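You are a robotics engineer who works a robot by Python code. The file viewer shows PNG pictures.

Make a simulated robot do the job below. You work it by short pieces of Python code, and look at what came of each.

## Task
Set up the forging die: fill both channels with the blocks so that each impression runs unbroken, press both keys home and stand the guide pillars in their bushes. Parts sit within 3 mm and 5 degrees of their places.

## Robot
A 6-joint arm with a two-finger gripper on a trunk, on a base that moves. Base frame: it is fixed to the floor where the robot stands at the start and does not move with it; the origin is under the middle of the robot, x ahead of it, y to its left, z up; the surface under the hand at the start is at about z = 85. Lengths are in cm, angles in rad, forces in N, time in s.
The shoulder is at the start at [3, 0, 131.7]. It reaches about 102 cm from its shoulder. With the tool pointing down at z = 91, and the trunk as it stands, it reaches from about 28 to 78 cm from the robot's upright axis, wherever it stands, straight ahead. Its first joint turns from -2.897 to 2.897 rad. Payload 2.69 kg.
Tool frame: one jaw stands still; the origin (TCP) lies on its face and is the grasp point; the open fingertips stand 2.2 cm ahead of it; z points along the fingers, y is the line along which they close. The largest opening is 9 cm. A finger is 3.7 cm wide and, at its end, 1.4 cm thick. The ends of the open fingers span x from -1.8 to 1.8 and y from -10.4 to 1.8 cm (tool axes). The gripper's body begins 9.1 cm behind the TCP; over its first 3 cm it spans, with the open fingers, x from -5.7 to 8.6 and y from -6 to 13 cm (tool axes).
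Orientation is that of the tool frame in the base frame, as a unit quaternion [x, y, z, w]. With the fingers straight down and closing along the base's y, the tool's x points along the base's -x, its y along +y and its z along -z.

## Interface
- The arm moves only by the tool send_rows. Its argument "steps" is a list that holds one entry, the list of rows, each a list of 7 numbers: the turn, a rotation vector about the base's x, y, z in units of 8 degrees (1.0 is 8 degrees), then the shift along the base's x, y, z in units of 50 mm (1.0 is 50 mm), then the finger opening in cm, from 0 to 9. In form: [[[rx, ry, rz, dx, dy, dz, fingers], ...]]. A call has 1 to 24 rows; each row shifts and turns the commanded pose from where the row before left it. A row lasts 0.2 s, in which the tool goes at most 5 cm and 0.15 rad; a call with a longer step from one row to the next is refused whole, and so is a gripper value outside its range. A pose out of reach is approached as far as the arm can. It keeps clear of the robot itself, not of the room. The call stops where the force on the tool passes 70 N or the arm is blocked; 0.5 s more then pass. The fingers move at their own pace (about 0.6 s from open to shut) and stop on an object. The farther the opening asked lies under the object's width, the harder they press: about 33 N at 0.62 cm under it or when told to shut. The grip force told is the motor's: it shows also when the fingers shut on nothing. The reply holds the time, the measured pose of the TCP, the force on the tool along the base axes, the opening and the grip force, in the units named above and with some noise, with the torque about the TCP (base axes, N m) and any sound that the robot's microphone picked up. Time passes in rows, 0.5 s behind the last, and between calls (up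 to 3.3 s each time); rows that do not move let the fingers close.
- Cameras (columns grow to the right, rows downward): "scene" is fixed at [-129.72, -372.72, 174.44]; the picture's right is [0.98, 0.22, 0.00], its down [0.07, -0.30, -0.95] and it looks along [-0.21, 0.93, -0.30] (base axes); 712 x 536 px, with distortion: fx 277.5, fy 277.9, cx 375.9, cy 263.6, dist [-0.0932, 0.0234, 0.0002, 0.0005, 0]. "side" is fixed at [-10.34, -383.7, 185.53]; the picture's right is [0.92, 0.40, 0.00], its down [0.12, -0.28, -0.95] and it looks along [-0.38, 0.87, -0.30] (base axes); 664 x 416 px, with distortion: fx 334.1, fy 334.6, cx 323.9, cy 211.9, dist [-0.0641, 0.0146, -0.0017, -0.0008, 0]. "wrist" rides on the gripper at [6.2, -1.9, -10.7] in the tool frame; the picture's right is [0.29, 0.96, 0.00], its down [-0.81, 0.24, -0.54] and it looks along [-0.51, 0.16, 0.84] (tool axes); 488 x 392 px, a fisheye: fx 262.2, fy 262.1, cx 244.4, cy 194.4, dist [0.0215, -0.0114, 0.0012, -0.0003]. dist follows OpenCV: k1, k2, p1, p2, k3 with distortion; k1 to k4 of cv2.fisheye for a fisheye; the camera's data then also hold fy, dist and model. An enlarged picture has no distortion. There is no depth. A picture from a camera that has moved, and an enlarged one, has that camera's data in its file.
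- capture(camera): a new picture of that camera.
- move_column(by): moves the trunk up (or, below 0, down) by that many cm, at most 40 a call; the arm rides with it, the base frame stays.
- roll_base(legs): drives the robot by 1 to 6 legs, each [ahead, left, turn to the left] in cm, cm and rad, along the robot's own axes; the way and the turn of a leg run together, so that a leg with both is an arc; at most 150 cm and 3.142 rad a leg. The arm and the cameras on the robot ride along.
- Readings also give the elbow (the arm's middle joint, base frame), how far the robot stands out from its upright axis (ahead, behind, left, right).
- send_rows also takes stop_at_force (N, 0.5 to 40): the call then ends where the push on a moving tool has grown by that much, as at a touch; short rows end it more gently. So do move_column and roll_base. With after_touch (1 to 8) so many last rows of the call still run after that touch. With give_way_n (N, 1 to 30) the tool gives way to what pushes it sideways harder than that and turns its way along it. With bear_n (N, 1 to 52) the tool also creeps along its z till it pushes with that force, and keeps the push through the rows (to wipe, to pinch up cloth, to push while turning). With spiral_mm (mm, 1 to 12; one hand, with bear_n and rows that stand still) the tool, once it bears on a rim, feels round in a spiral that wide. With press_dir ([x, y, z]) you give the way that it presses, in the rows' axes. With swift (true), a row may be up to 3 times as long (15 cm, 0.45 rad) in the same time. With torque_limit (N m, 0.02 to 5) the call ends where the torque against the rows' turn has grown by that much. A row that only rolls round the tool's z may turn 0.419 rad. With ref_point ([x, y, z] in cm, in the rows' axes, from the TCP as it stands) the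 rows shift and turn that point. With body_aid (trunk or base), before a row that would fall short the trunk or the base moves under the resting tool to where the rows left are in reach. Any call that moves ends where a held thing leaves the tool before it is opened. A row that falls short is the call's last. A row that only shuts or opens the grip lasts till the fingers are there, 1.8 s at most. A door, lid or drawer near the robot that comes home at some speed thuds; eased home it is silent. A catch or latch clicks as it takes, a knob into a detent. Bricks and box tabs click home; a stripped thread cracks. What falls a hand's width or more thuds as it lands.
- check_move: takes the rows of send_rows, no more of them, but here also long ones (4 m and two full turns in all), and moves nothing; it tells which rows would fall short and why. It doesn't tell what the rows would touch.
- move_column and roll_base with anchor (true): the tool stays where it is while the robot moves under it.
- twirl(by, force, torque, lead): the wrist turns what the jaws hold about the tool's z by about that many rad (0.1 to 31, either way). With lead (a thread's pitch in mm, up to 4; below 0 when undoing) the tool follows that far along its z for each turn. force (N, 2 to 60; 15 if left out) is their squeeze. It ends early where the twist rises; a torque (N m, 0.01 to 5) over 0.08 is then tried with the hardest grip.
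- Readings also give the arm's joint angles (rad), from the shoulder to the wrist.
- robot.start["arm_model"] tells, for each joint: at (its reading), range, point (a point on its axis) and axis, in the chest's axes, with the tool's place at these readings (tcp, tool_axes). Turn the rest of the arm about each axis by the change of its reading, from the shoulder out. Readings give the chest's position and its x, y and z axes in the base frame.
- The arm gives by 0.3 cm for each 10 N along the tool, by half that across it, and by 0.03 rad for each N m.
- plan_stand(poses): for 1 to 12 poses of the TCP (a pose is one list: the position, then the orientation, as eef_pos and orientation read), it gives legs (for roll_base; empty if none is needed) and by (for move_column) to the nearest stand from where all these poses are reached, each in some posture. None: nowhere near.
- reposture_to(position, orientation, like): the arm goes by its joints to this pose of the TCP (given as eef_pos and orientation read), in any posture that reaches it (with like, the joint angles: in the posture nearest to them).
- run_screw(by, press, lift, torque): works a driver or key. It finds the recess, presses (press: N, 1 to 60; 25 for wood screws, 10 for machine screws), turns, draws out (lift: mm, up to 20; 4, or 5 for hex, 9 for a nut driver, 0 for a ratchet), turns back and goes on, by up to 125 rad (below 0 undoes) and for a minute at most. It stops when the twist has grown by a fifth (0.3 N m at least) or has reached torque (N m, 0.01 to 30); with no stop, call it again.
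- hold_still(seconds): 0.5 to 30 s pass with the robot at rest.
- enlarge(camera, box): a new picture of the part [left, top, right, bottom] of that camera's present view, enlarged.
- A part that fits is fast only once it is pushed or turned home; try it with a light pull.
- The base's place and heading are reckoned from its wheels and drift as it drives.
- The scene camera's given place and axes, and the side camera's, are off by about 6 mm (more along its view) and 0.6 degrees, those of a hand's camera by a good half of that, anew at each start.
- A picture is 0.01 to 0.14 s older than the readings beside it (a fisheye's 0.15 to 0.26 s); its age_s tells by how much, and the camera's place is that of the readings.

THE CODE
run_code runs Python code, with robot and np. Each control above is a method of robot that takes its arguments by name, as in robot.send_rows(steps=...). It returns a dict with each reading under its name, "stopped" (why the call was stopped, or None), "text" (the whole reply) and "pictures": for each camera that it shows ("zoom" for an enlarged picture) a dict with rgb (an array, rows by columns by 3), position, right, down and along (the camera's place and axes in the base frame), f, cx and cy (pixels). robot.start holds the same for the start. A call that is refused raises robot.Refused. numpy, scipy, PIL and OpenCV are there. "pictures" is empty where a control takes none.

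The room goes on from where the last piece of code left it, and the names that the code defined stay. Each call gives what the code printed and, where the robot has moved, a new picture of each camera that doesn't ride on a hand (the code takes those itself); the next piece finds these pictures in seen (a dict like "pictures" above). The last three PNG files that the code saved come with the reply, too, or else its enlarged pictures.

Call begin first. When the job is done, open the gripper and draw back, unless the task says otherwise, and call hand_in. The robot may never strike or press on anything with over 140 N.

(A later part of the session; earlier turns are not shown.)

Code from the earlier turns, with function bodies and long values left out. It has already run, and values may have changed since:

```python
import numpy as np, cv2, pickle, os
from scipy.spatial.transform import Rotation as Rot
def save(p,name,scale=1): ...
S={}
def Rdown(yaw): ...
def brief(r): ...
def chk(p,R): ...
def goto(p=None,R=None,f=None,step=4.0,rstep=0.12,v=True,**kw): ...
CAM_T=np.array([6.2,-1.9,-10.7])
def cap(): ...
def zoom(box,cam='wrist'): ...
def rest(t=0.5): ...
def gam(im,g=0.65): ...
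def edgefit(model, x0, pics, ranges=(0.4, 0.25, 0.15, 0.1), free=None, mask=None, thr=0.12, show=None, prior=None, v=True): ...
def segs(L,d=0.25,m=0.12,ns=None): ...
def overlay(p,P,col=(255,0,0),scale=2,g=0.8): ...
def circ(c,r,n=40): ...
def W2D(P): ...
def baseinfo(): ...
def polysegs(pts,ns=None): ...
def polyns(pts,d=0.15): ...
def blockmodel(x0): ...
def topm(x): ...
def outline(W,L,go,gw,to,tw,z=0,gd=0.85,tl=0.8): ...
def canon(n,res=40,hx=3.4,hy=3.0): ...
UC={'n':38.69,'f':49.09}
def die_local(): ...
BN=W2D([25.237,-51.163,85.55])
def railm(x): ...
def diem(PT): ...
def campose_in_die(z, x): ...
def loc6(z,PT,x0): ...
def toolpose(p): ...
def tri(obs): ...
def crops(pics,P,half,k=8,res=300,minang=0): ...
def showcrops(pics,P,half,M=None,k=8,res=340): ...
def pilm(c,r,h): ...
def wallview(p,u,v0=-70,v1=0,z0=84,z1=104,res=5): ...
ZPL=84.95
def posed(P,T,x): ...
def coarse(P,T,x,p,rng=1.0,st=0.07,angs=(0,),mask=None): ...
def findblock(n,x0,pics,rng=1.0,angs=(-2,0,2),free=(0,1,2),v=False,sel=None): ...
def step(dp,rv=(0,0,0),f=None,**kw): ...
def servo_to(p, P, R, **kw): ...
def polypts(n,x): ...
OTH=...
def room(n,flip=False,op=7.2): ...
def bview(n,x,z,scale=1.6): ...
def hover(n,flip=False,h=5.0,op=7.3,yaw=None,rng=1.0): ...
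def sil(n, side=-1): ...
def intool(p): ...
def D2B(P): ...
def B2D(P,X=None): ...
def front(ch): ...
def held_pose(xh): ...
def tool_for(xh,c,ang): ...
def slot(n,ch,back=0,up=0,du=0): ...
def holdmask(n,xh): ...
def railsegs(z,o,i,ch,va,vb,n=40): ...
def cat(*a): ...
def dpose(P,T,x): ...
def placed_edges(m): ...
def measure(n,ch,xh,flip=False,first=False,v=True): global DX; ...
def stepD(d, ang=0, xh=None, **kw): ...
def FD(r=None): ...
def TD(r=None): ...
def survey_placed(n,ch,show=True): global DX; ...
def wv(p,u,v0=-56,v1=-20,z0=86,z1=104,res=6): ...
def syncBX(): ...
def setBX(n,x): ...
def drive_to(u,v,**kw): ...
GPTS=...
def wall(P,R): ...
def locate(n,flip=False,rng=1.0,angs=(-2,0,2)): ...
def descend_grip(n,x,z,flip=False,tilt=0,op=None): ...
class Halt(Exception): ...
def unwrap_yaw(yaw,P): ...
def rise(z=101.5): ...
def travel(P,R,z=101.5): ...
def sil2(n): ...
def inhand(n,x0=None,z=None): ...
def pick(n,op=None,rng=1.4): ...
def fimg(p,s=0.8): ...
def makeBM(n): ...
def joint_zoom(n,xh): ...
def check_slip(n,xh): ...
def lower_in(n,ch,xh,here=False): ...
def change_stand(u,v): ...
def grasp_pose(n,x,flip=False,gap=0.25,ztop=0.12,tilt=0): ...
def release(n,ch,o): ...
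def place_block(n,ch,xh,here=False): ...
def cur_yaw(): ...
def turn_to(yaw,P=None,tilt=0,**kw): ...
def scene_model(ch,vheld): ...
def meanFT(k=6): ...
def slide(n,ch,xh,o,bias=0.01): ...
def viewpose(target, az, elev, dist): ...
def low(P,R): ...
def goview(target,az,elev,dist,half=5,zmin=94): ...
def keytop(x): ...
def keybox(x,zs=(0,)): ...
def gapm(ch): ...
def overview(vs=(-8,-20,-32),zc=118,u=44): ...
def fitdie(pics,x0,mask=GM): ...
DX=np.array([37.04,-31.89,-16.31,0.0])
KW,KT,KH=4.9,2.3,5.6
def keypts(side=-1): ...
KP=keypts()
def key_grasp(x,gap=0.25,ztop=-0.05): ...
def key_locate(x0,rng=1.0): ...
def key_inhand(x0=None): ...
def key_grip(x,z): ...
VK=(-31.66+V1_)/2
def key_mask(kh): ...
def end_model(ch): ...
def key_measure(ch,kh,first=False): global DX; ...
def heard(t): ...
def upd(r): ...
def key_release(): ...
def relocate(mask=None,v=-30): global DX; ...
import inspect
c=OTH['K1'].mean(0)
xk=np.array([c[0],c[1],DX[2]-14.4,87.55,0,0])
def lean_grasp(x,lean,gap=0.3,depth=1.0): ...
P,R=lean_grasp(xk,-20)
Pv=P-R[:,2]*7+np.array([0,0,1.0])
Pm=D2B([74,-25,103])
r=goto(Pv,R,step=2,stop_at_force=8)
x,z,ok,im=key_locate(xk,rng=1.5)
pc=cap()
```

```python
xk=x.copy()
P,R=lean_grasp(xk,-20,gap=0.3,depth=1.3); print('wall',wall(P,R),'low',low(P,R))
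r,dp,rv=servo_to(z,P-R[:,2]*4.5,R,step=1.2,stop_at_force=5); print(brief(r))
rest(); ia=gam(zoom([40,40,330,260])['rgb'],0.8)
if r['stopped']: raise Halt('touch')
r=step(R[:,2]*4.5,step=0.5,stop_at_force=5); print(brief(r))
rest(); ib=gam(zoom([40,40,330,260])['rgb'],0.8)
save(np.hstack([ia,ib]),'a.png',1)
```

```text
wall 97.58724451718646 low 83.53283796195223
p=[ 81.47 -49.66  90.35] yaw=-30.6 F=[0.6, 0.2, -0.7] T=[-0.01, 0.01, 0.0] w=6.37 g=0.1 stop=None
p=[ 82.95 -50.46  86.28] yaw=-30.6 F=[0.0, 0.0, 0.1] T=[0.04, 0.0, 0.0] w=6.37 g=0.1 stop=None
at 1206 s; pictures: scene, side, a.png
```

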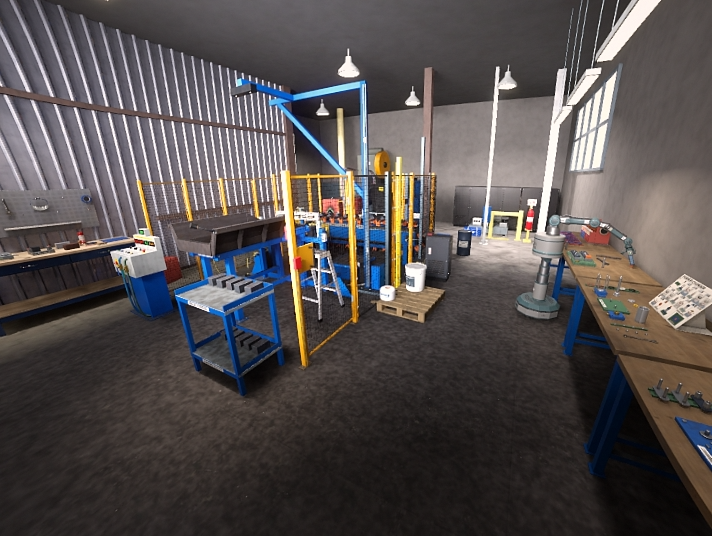

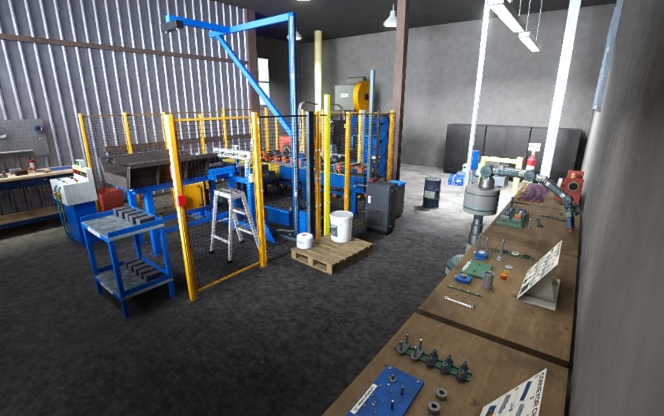

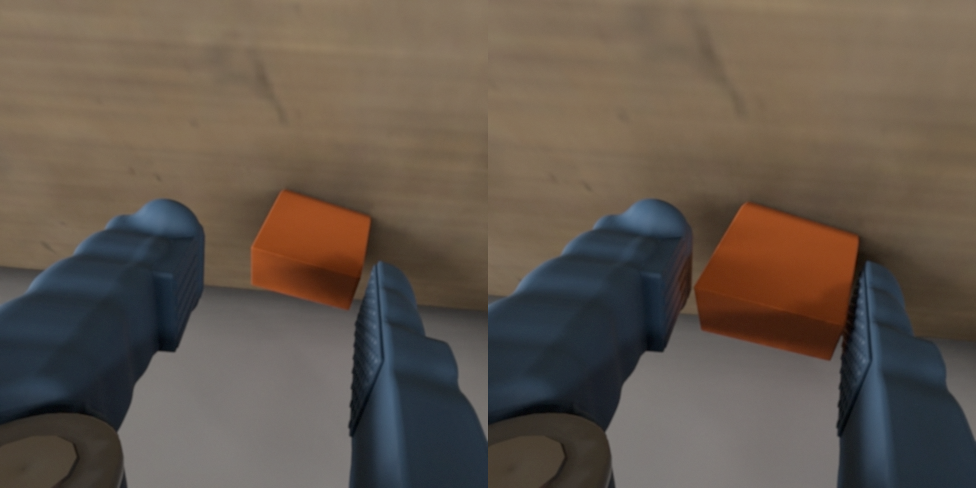

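```python
r=step(-S['R'][:,1]*0.15); 
r=step([0,0,0],f=KW+0.15,nmin=2); r=step([0,0,0],f=KW-1.2,nmin=4); print(brief(r))
if abs(r['width']-KW)>0.3: raise Halt('grip')
ia=gam(zoom([95,85,275,245])['rgb'],0.8)
r=step([0,0,1.5],step=0.5,stop_at_force=12); rest(); print(brief(r),FD())
ib=gam(zoom([95,85,275,245])['rgb'],0.8)
save(np.hstack([ia,ib]),'a.png',1)
```

```text
p=[ 82.78 -50.66  86.17] yaw=-30.8 F=[-1.3, -2.0, -0.4] T=[-0.01, -0.04, -0.01] w=5.06 g=30.3 stop=None
p=[ 82.81 -50.41  87.74] yaw=-30.7 F=[-0.1, -1.1, -4.9] T=[0.1, -0.04, -0.01] w=5.06 g=30.2 stop=None [ 0.2 -0.2 -5.3]
at 1210 s; pictures: scene, side, a.png
```

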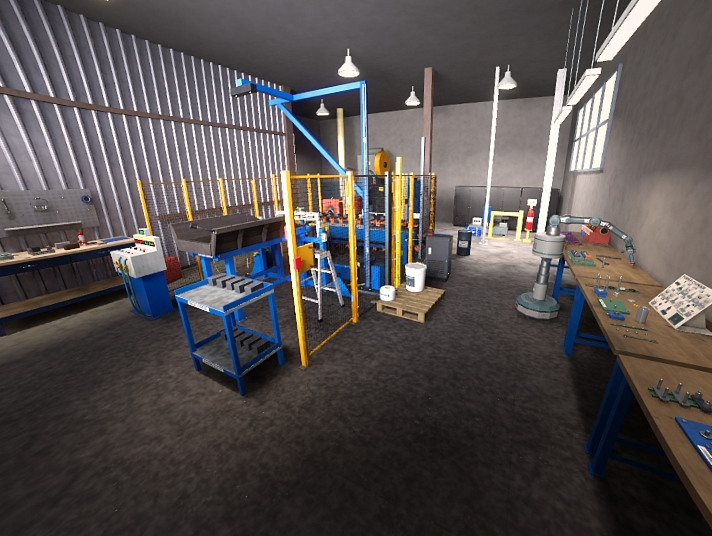

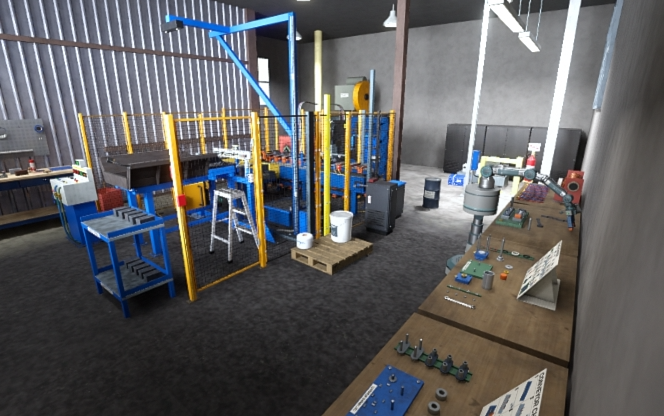

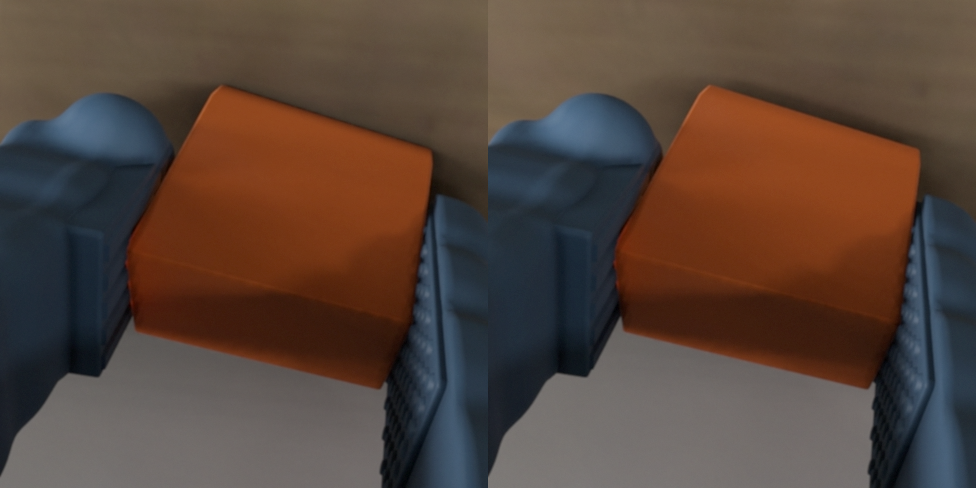

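```python
r=stepD([-13,4,0],step=1.5,stop_at_force=8); print(brief(r))
if r['stopped']: raise Halt('touch')
r=stepD([0,0,-0.9],step=0.3,stop_at_force=4); print(brief(r)); rest(); print(FD())
r=stepD([0,0,-1.2],step=0.1,stop_at_force=4); print(brief(r)); rest(); print(FD())
pc=cap(); save(gam(pc['rgb'],0.8),'a.png',1.5)
```

```text
p=[ 71.49 -43.05  87.58] yaw=-30.6 F=[-1.0, 0.0, -5.0] T=[0.13, -0.06, 0.03] w=5.06 g=30.4 stop=None
p=[ 71.41 -42.98  86.85] yaw=-30.6 F=[0.0, -0.3, -4.5] T=[0.08, -0.04, -0.01] w=5.06 g=30.3 stop=None
[ 0.3 -0.1 -4.8]
p=[ 71.43 -43.07  86.19] yaw=-30.6 F=[0.5, -0.1, -2.7] T=[0.11, -0.09, 0.01] w=5.06 g=30.1 stop=stopped in row 9: the force on the tool changed by as much as was asked; the commanded pose now lies on the row's line, as far along as the tool got
[ 0.3 -0.1 -4. ]
at 1221 s; pictures: scene, side, a.png
```

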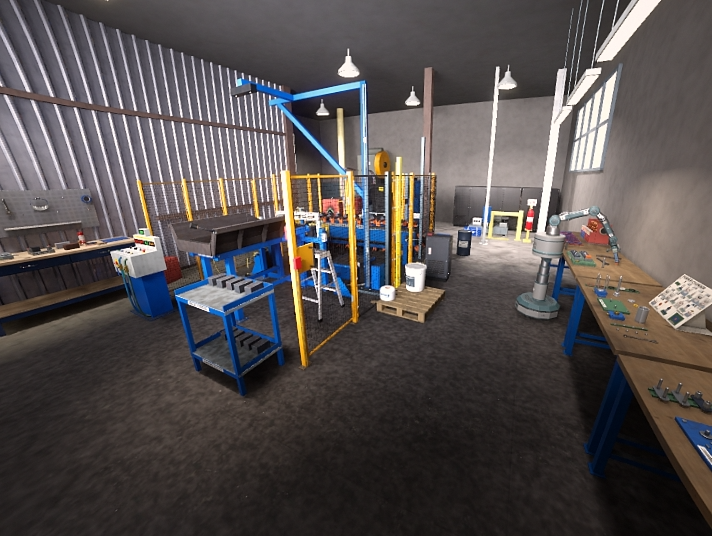

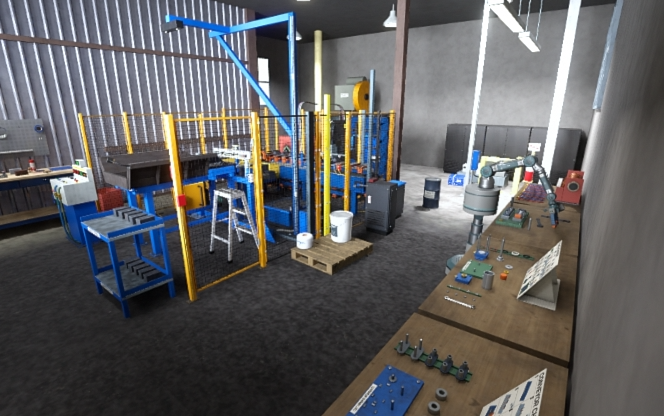

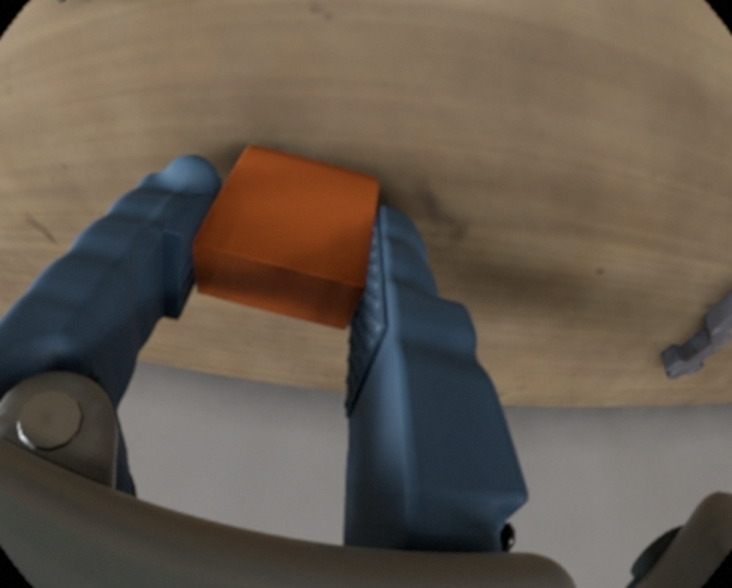

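```python
stepD([0,0,-0.13]); rest(); print(FD())
xk2=xk.copy(); xk2[:2]=D2B(B2D(xk[[0,1,3]])+[-13,4,0])[:2]
step([0,0,0],f=KW+1.2,nmin=3); R=S['R'].copy(); step(R[:,1]*0.3)
r=step(-R[:,2]*3+np.array([0,0,3.0]),step=0.8,stop_at_force=5); print(brief(r))
if r['stopped']: raise Halt('touch')
P,R=key_grasp(xk2); print(wall(P,R))
goto(P+[0,0,6.5],R,f=6.0,step=1.5); goto(P+[0,0,5],R,f=6.0,step=1.5)
x,z,ok,im=key_locate(xk2); print(ok,np.round(B2D(x[[0,1,3]]),2),x[2]-DX[2]); save(im,'b.png',1)
```

```text
[-0.3 -0.1 -1.5]
p=[ 70.87 -42.13  91.98] yaw=-30.5 F=[0.4, -0.6, -0.3] T=[0.01, -0.02, -0.02] w=6.03 g=0.1 stop=None
88.28550204463602
p=[ 72.21 -43.45  93.93] yaw=-30.6 F=[-0.1, 0.7, -0.7] T=[0.02, -0.01, 0.01] w=6.03 g=0.1 stop=None
p=[ 72.18 -43.6   92.42] yaw=-30.2 F=[-0.7, 0.1, 0.3] T=[-0.01, 0.0, -0.01] w=6.03 g=0.1 stop=None
key: score 0.68 med 0.012 n 104/144 moved [ 0.21  0.24 -0.59  0.    0.    0.  ]
True [ 79.66 -23.17  87.55] -14.66780066883468
at 1228 s; pictures: scene, side, b.png
```

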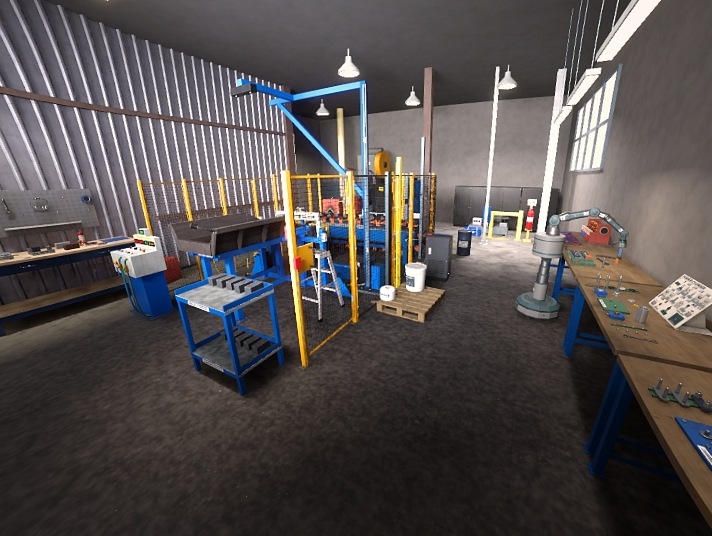

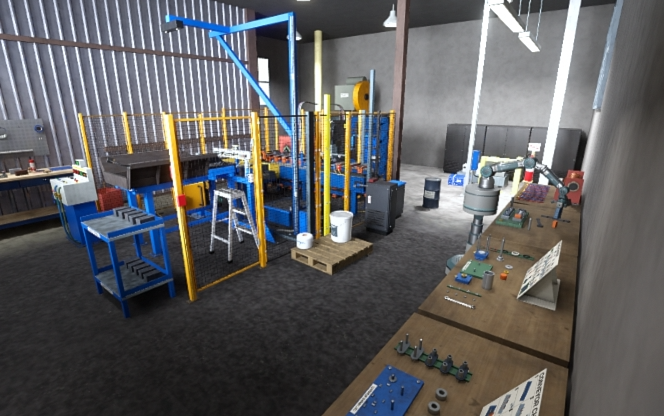

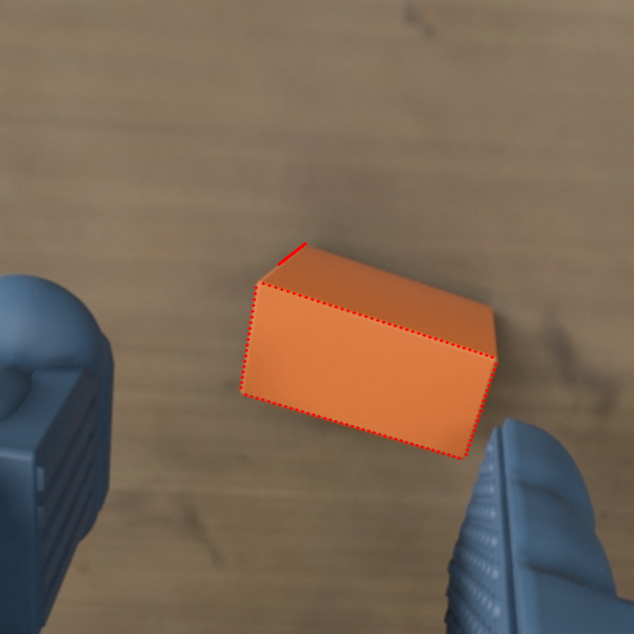

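```python
kh,im=key_grip(x,z); save(im,'b.png',1); print(kh)
```

```text
p=[ 72.17 -43.42  87.48] yaw=-31.1 F=[0.2, -0.4, -0.6] T=[0.01, -0.02, -0.02] w=6.03 g=0.1 stop=None
p=[ 72.34 -43.3   87.5 ] yaw=-31.1 F=[-0.6, -0.1, -0.2] T=[-0.01, 0.0, 0.02] w=4.97 g=32.4 stop=None
weight [-0.1  0.1 -5.3]
key in hand [-0.84 -2.43  0.27  0.12  0.   -1.22] nominal [-0.85 -2.39] med 0.005 n 131
[-0.83695949 -2.43137382  0.26594123  0.12319703  0.         -1.22400021]
at 1235 s; pictures: scene, side, b.png
```

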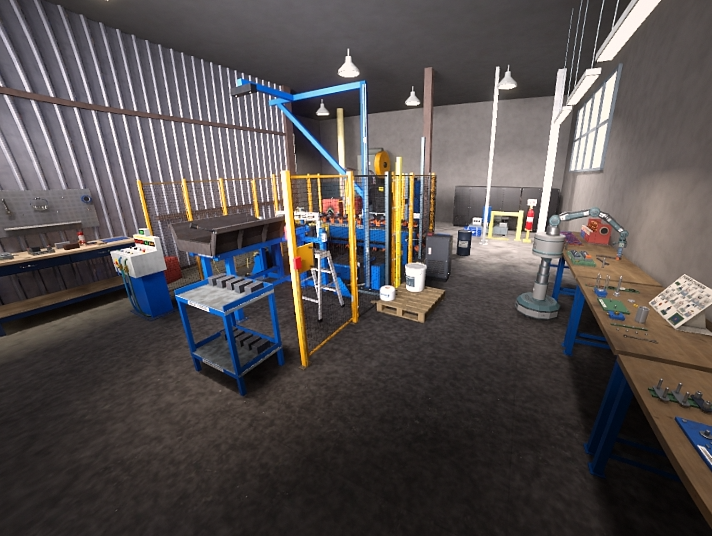

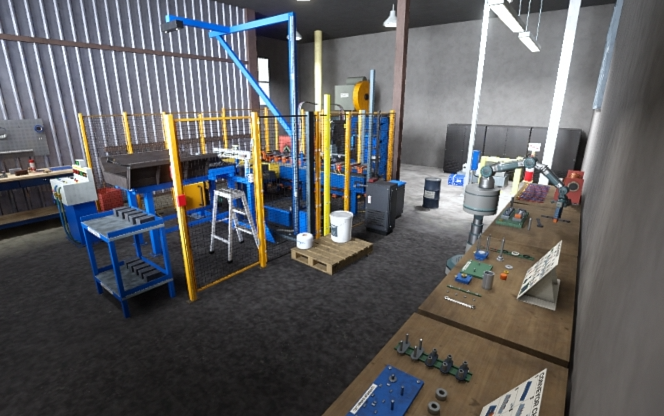

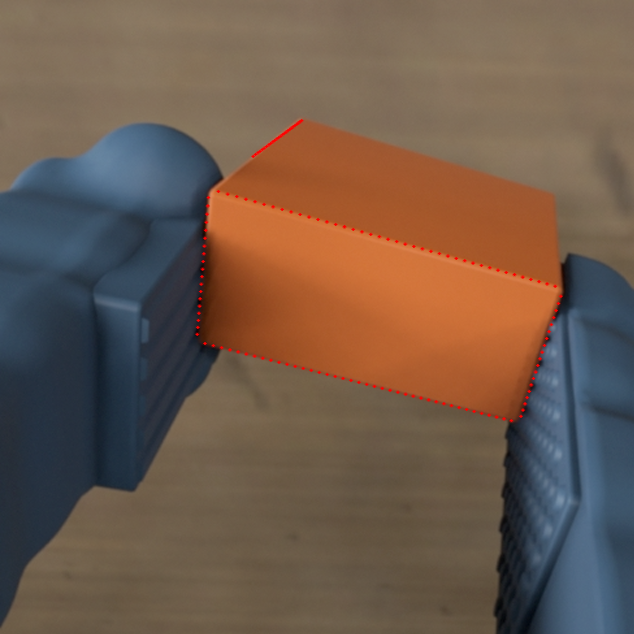

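```python
print(KP[0][KP[0][:,2]<-0.01][[0,-1]], len(KP[0][KP[0][:,2]<-0.01]))
print(np.unique(np.round(KP[0][KP[0][:,2]<-0.01][:,:2],2),axis=0))
top=KP[0][:,2]>-0.01
KP2=cat((KP[0][top],KP[1][top]),segs([((-KT/2,-KW/2,-1.6),(-KT/2,-KW/2,-4.8)),((-KT/2,KW/2,-0.5),(-KT/2,KW/2,-4.8))],d=0.12))
zh=zoom([95,85,275,245]); q=intool(zh)
xa=edgefit(lambda x:posed(*KP2,x),kh.copy(),[q],ranges=(0.1,0.07,0.07),free=[0,1,2,3,4,5],mask=False,v=False); print('in hand',np.round(xa,2),edgefit.med,edgefit.n)
xb=edgefit(lambda x:posed(*KP2,x),x.copy(),[z],ranges=(0.1,0.07,0.07),free=[0,1,2,3,4,5],mask=False,v=False); print('standing',np.round(xb,2),edgefit.med,edgefit.n)
save(np.hstack([overlay(q,posed(*KP2,xa)[0],scale=1.5,g=0.7),overlay(z,posed(*KP2,xb)[0],scale=1.5,g=0.7)]),'b.png',1)
print(TD(),np.round(S['R'][:,2],4))
```

```text
[[-1.15 -2.45 -1.92]
 [-1.15 -2.45 -4.88]] 26
[[-1.15 -2.45]]
in hand [-0.84 -2.43  0.23  0.12 -0.11 -1.47] 0.004416313931614004 145
standing [ 70.29 -45.09 -31.    87.72   0.    -0.85] 0.00520176482658756 136
[ 0.15 -0.09  0.02] [ 0.0063  0.0003 -1.    ]
at 1235 s; pictures: b.png
```

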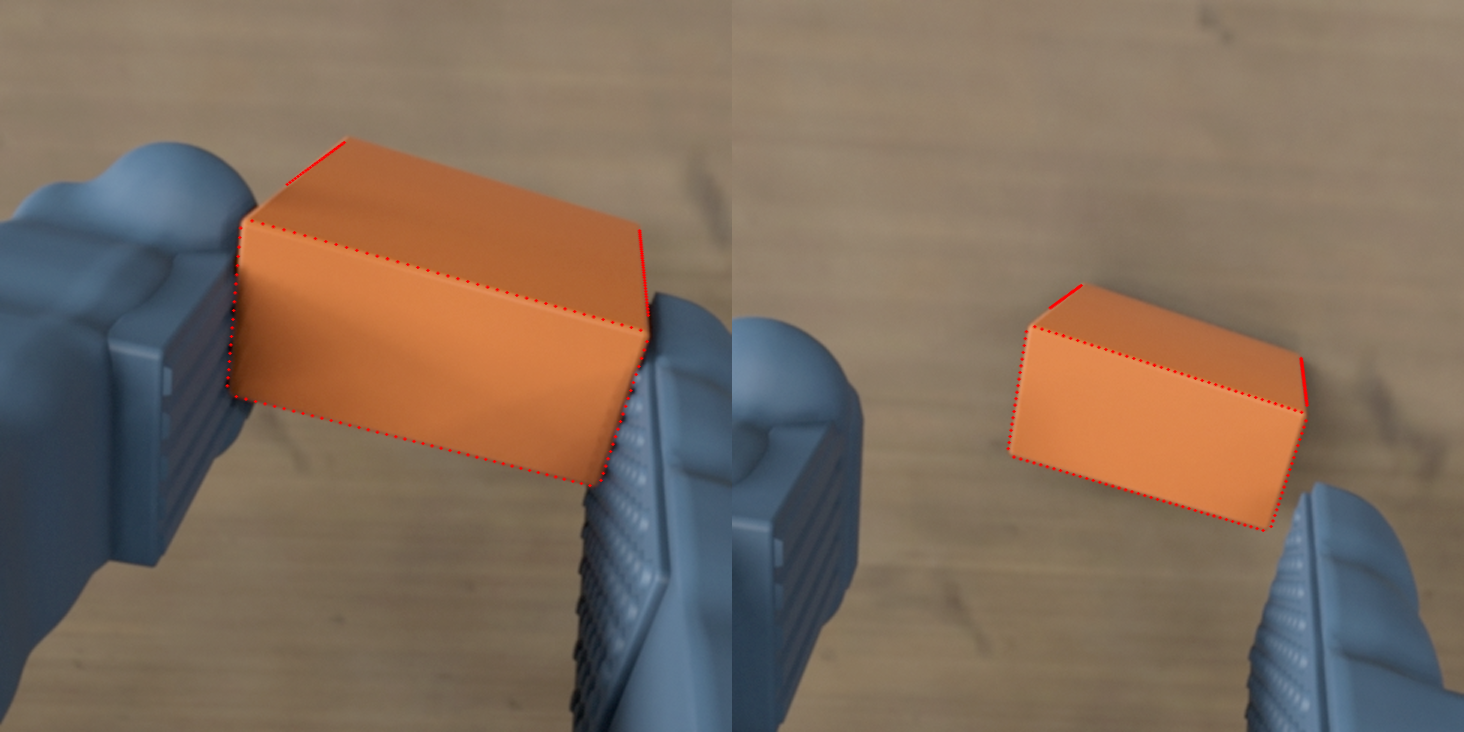

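```python
kh[5]=-0.4
ch='n'; P,R=tool_for(kh,D2B([UC[ch],VK,ZPL+KH+4.6]),DX[2]-90); print(np.round(B2D(P),2),np.round(R[:,2],3)); print(chk(P,R)['text'][:100])
travel(P,R,z=103); goto(P,R,step=2); o=key_measure(ch,kh,True); save(o['im'],'b.png',1)
pc=cap(); save(gam(pc['rgb'],0.8),'a.png',1.5)
```

```text
[ 41.12 -33.92  95.03] [ 0.  0. -1.]
every row is in reach
p=[ 30.43 -44.66 103.22] yaw=-106.8 F=[-0.1, -0.1, -5.1] T=[-0.05, -0.09, 0.02] w=4.97 g=34.0 stop=None
p=[ 30.27 -44.45  94.94] yaw=-106.5 F=[-0.4, -0.3, -5.2] T=[-0.09, -0.1, 0.03] w=4.97 g=32.9 stop=None
key du -0.11 dv 0.84 up 4.59 ang 0.14 tilt [ 0.15 -0.36] die [ 36.85 -32.83 -16.3   -0.13] med 0.007 n 85 F [-0.1 -0.4 -5. ]
at 1241 s; pictures: scene, side, b.png, a.png
```

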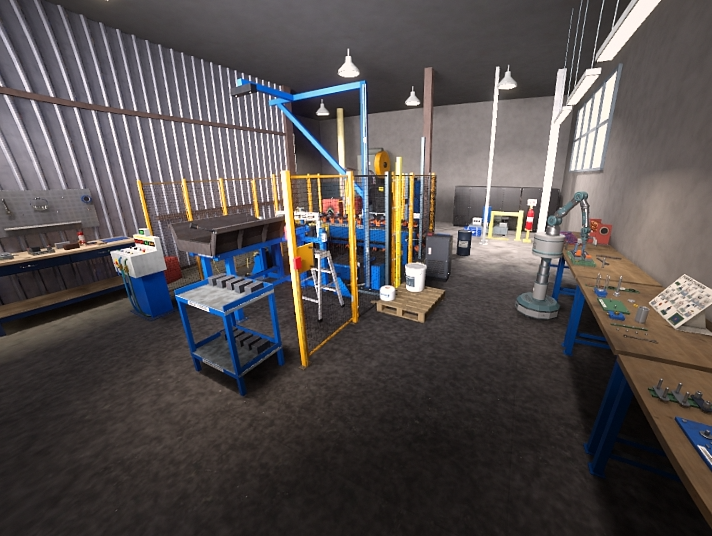

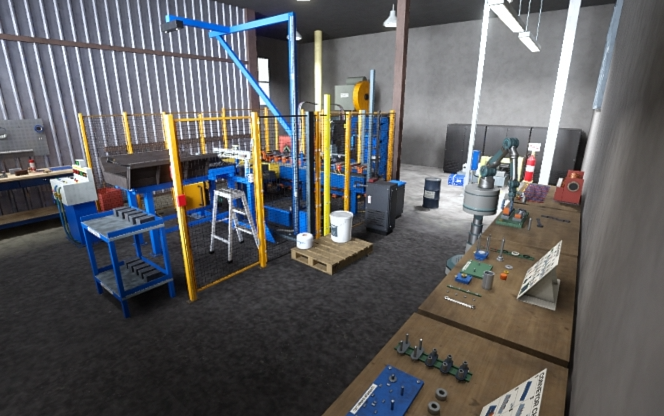

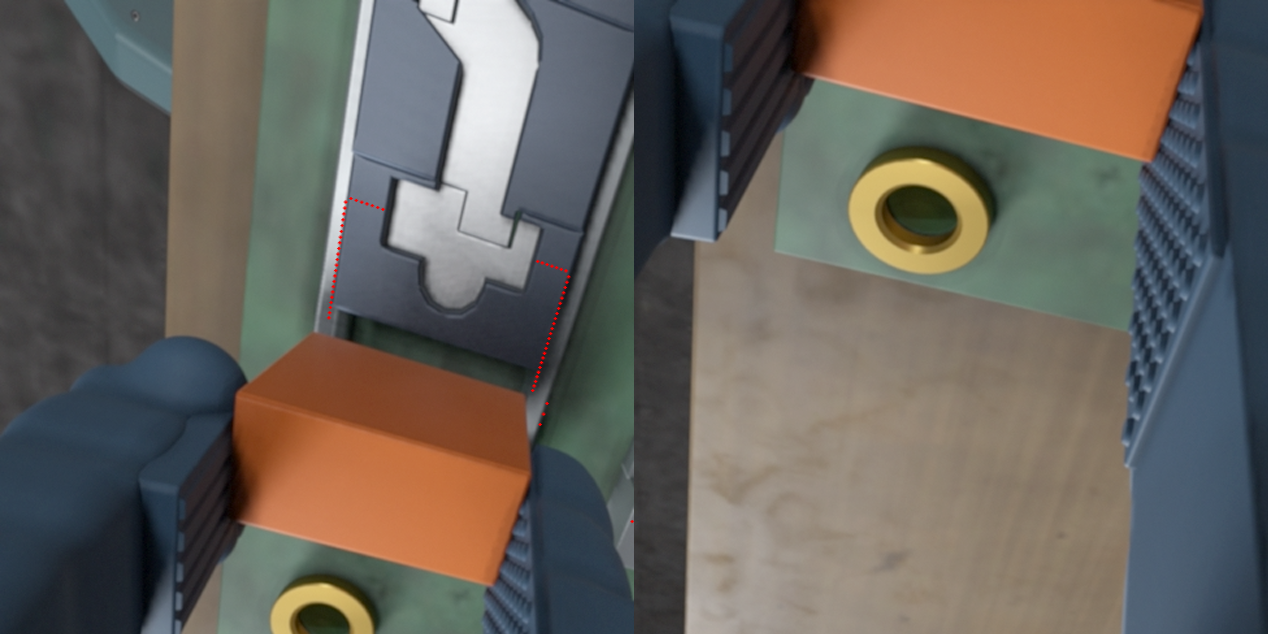

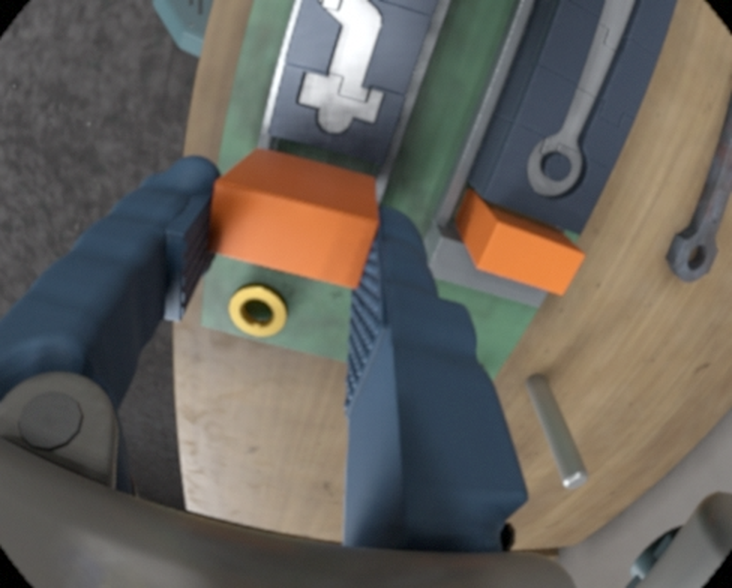

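```python
DX=np.array([37.008,-32.024,-16.38,0.0])
P,T=end_model('n'); print(len(P),np.round(P.min(0),2),np.round(P.max(0),2))
rest(); pc=cap(); zs=[zoom([95,20,285,210]),zoom([110,150,270,310]),zoom([270,60,440,230])]
Q=dpose(P,T,np.r_[DX,0,0])[0]
save(np.hstack([overlay(q,Q,scale=1.3,g=0.75) for q in zs]),'b.png',1)
```

```text
329 [ 35.27 -36.88  86.1 ] [ 52.79 -28.49  88.75]
at 1242 s; pictures: scene, side, b.png
```

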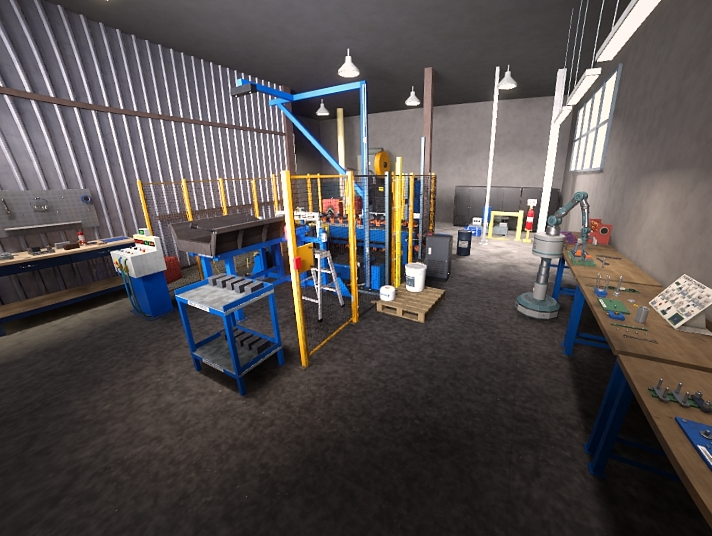

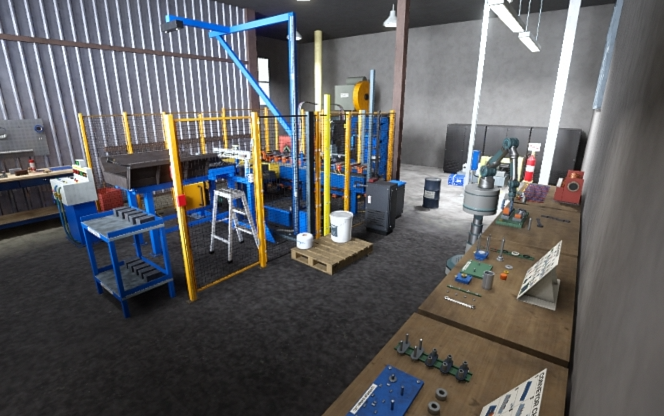

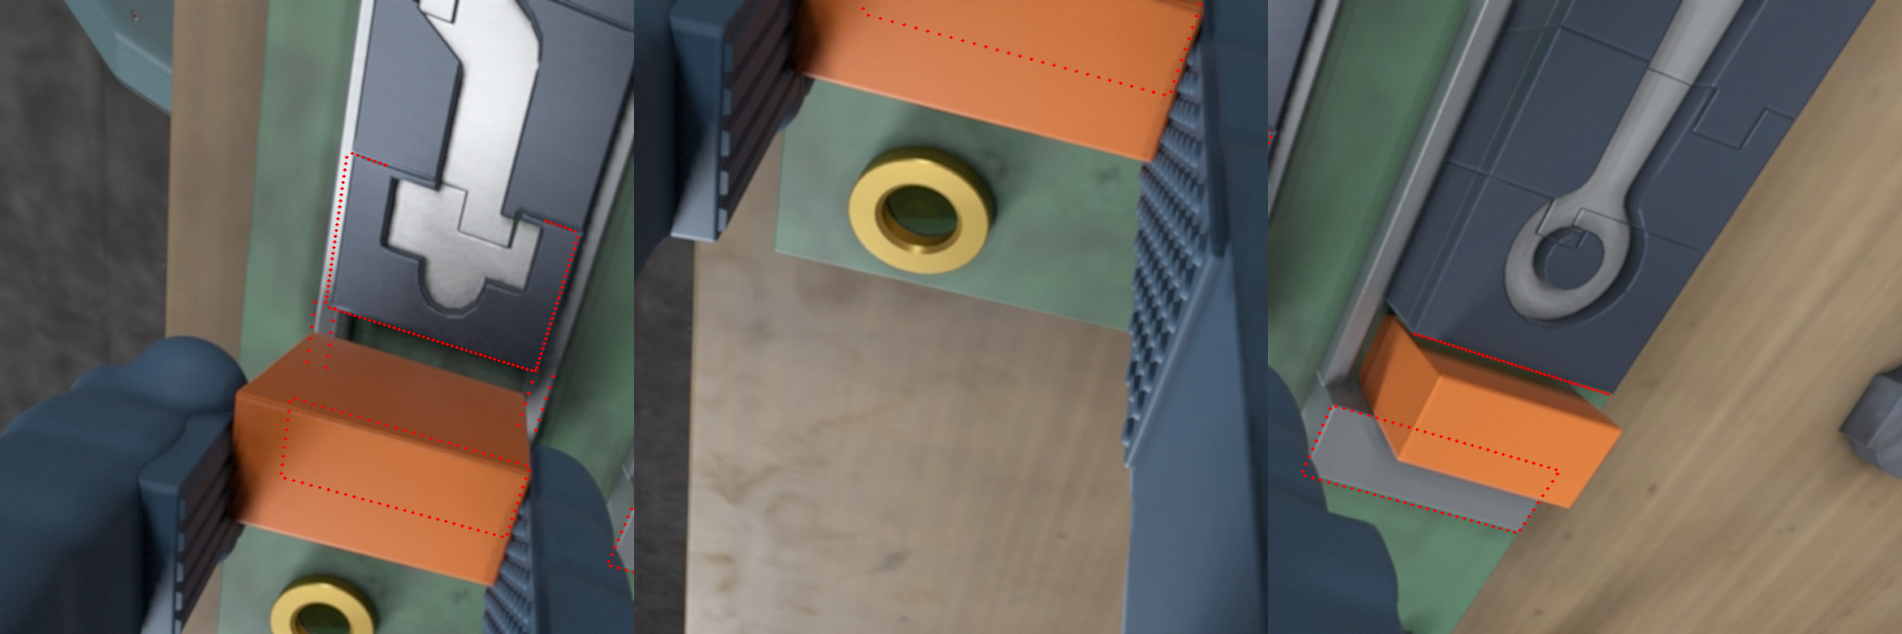

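```python
end_model0=end_model
def end_model(ch):
    P,T=end_model0(ch)
    k=~((P[:,0]>44)&(P[:,1]<-33)&(P[:,1]>-36.5))
    return cat((P[k],T[k]),circ(BN,1.88))
o=key_measure(ch,kh); ims=[o['im']]
stepD([-o['du'],-o['dv'],0]); o=key_measure(ch,kh)
r=stepD([-o['du']*0.7,-o['dv']*0.7,3.0-o['up']],step=0.4,stop_at_force=6); print(brief(r)); o=key_measure(ch,kh); ims.append(o['im'])
save(np.vstack(ims),'b.png',1)
```

```text
key du -0.09 dv 0.03 up 4.64 ang 0.32 tilt [ 0.15 -0.36] die [ 37.09 -32.08 -16.47  -0.18] med 0.007 n 219 F [-0.1 -0.2 -5.6]
key du -0.00 dv 0.04 up 4.66 ang 0.33 tilt [ 0.18 -0.35] die [ 37.02 -32.08 -16.51  -0.03] med 0.008 n 223 F [ 0.  -0.1 -4.8]
p=[ 30.37 -44.73  93.35] yaw=-106.4 F=[-0.1, -1.1, -4.9] T=[-0.05, -0.07, 0.03] w=4.97 g=32.8 stop=None
key du 0.03 dv -0.04 up 2.97 ang 0.35 tilt [ 0.19 -0.33] die [ 37.11 -32.18 -16.53  -0.09] med 0.011 n 177 F [ 0.4  0.1 -4.8]
at 1245 s; pictures: scene, side, b.png
```

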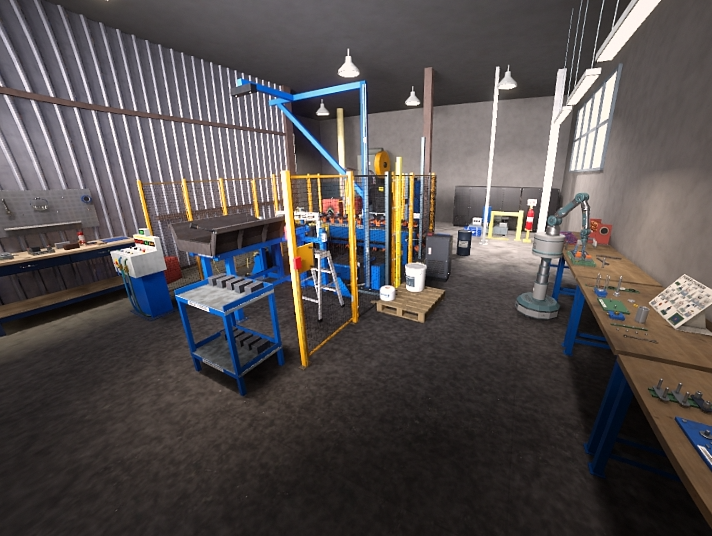

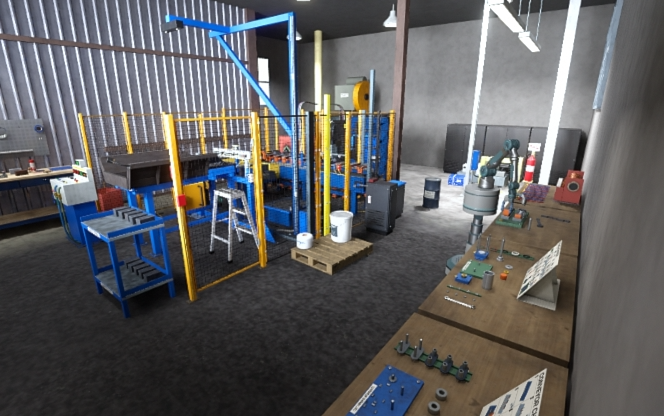

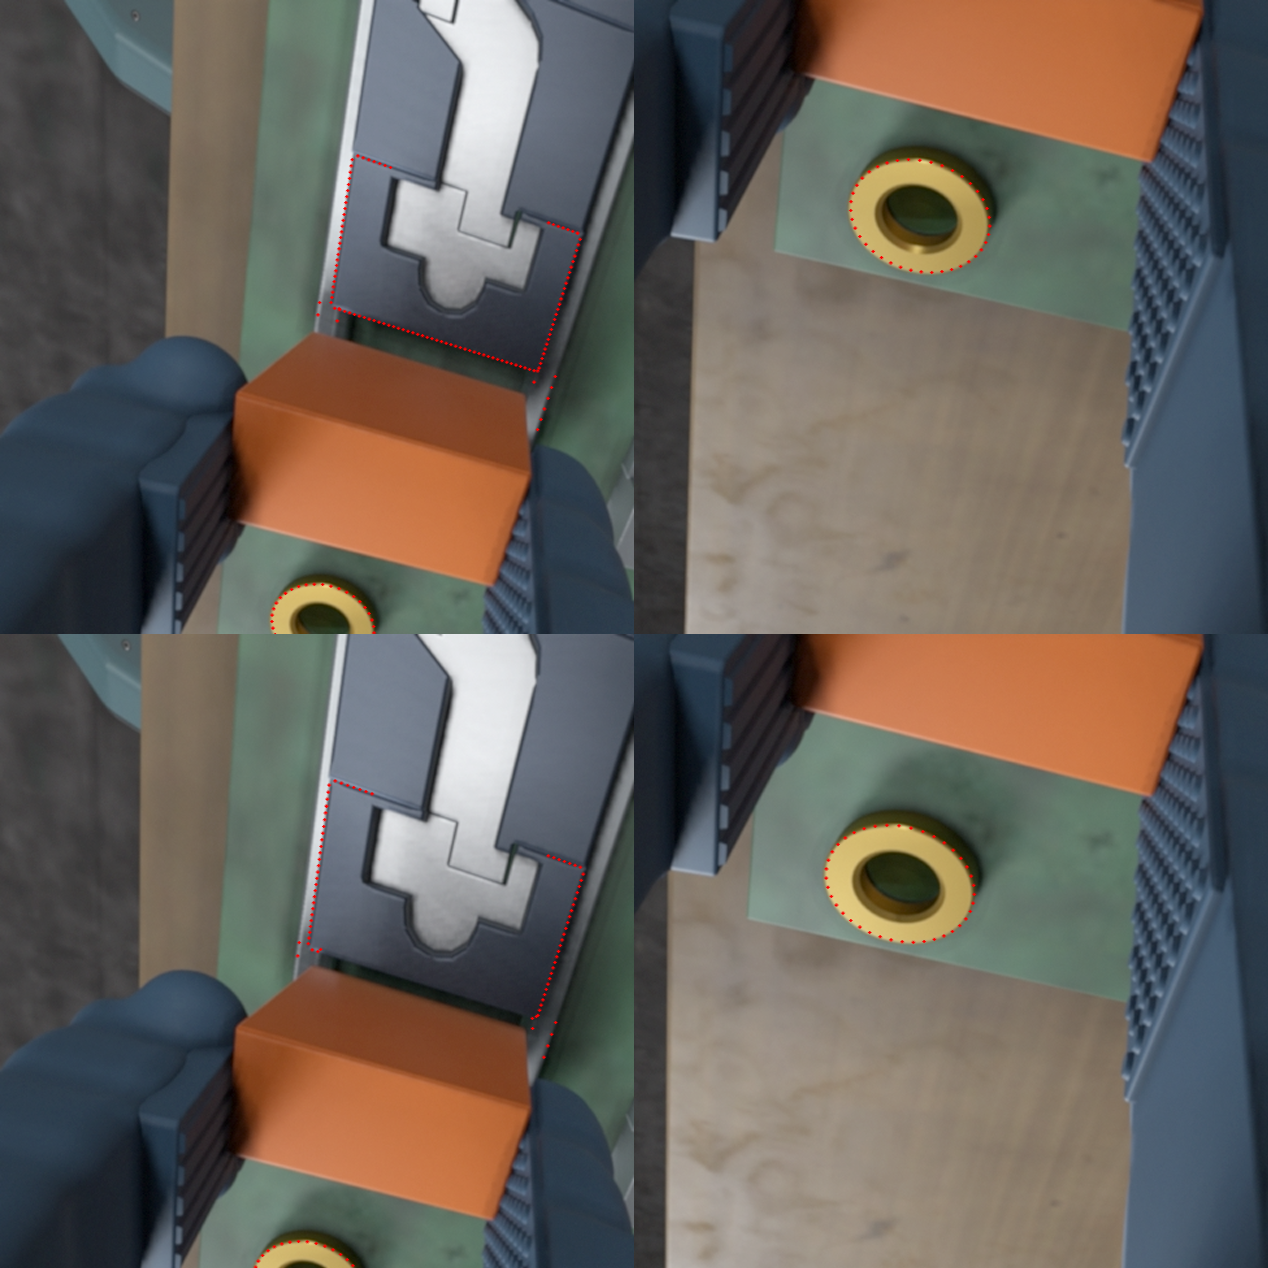

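```python
for up in (2.0,1.0,0.4):
    r=stepD([-o['du']*0.6,-o['dv']*0.6,up-o['up']],step=0.2,stop_at_force=6); print(brief(r)); o=key_measure(ch,kh)
    if r['stopped'] or o['up']>up+0.25: break
save(o['im'],'b.png',1)
```

```text
p=[ 30.28 -44.64  92.33] yaw=-106.5 F=[-0.1, 0.1, -5.3] T=[-0.06, -0.12, -0.01] w=4.97 g=33.7 stop=None
key du -0.03 dv 0.03 up 1.99 ang 0.35 tilt [ 0.07 -0.35] die [ 37.09 -32.06 -16.45  -0.1 ] med 0.013 n 167 F [-0.1  0.2 -4.8]
p=[ 30.37 -44.52  91.45] yaw=-106.4 F=[-0.2, -1.1, -5.5] T=[-0.08, -0.13, 0.03] w=4.97 g=33.0 stop=None
key du 0.01 dv 0.03 up 1.08 ang 0.26 tilt [ 0.27 -0.38] die [ 37.02 -32.11 -16.55  -0.03] med 0.006 n 192 F [ 0.2 -0.  -4.7]
p=[ 30.42 -44.55  90.72] yaw=-106.5 F=[-0.4, 0.5, -5.3] T=[-0.08, -0.09, 0.03] w=4.97 g=32.5 stop=None
key du 0.05 dv 0.08 up 0.39 ang 0.33 tilt [ 0.19 -0.5 ] die [ 37.19 -32.09 -16.52  -0.05] med 0.006 n 197 F [-0.3  0.1 -4.9]
at 1251 s; pictures: scene, side, b.png
```

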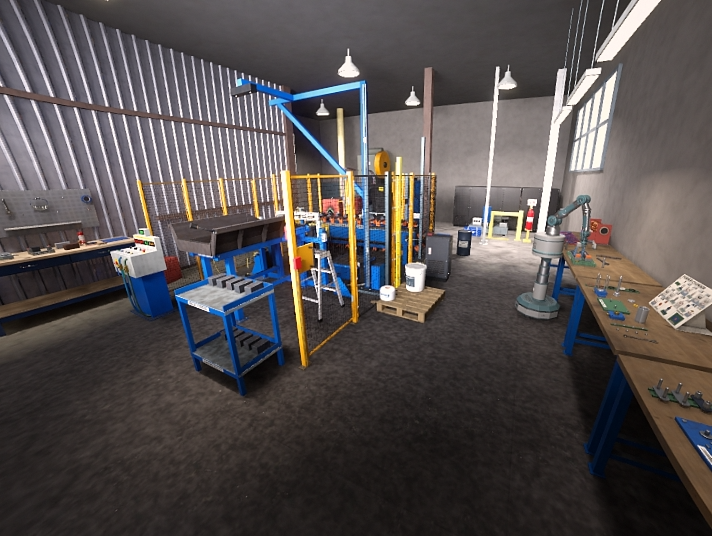

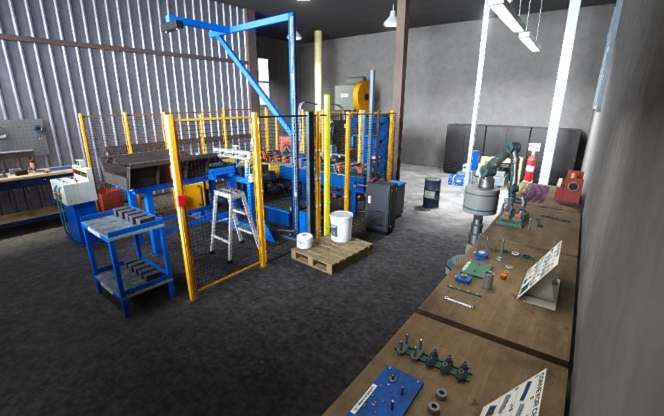

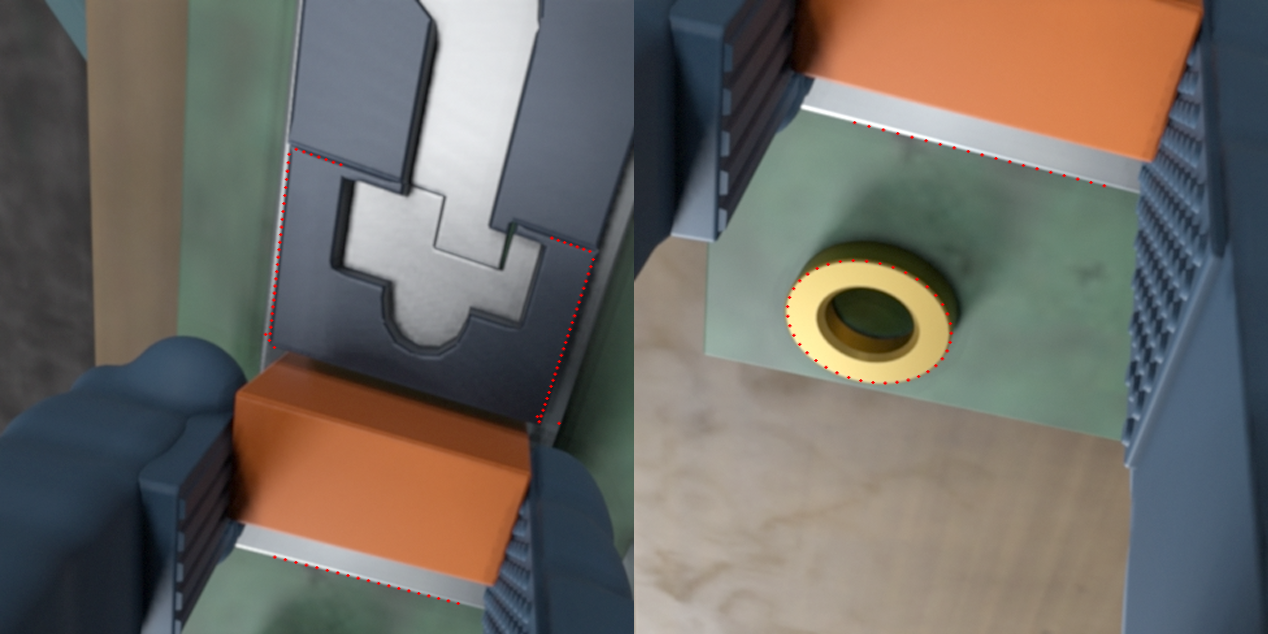

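```python
stepD([-0.03,-0.05,0])
r=stepD([0,0,-0.9],step=0.08,stop_at_force=5); print(r['text'][:600]); o=key_measure(ch,kh)
```

```text
>>> 1252.9 ['heard: snap']
time: 1252.9
eef_pos: [30.35, -44.48, 90.51]
orientation: [0.801, 0.599, 0.002, -0.002]
ft_force: [1.5, 0.5, -5.9]
wrist_torque: [-0.13, -0.21, 0.01]
width: 4.97
grip_force: 32.9
joint angles: [0.993, 0.74, 0.0, 2.265, 0.024, 0.138, 0.805]
elbow: [25.34, -36.81, 150.87]
joints allow a turn about the tool's z of: [2.269, -3.84]
trunk travel left (down, up): [-30.6, 23.4]
robot x, y, heading: [6.44, -10.85, -0.036]
stands out: [38.0, 27.0, 27.0, 43.0]
chest position: [7.07, -11.02, 123.64]
chest axes: [[0.9994, -0.035, -0.0021], [0.035, 0.9994, 0.0022], [0.002, -0.0023, 1.0]]
heard: snap
stopped
key du 0.00 dv -0.01 up 0.15 ang 0.28 tilt [ 0.13 -0.3 ] die [ 37.04 -32.14 -16.5   -0.01] med 0.006 n 206 F [ 0.7  1.6 -6. ]
at 1253 s; pictures: scene, side, 2468_zoom.png, 2469_zoom.png, 2470_zoom.png
```

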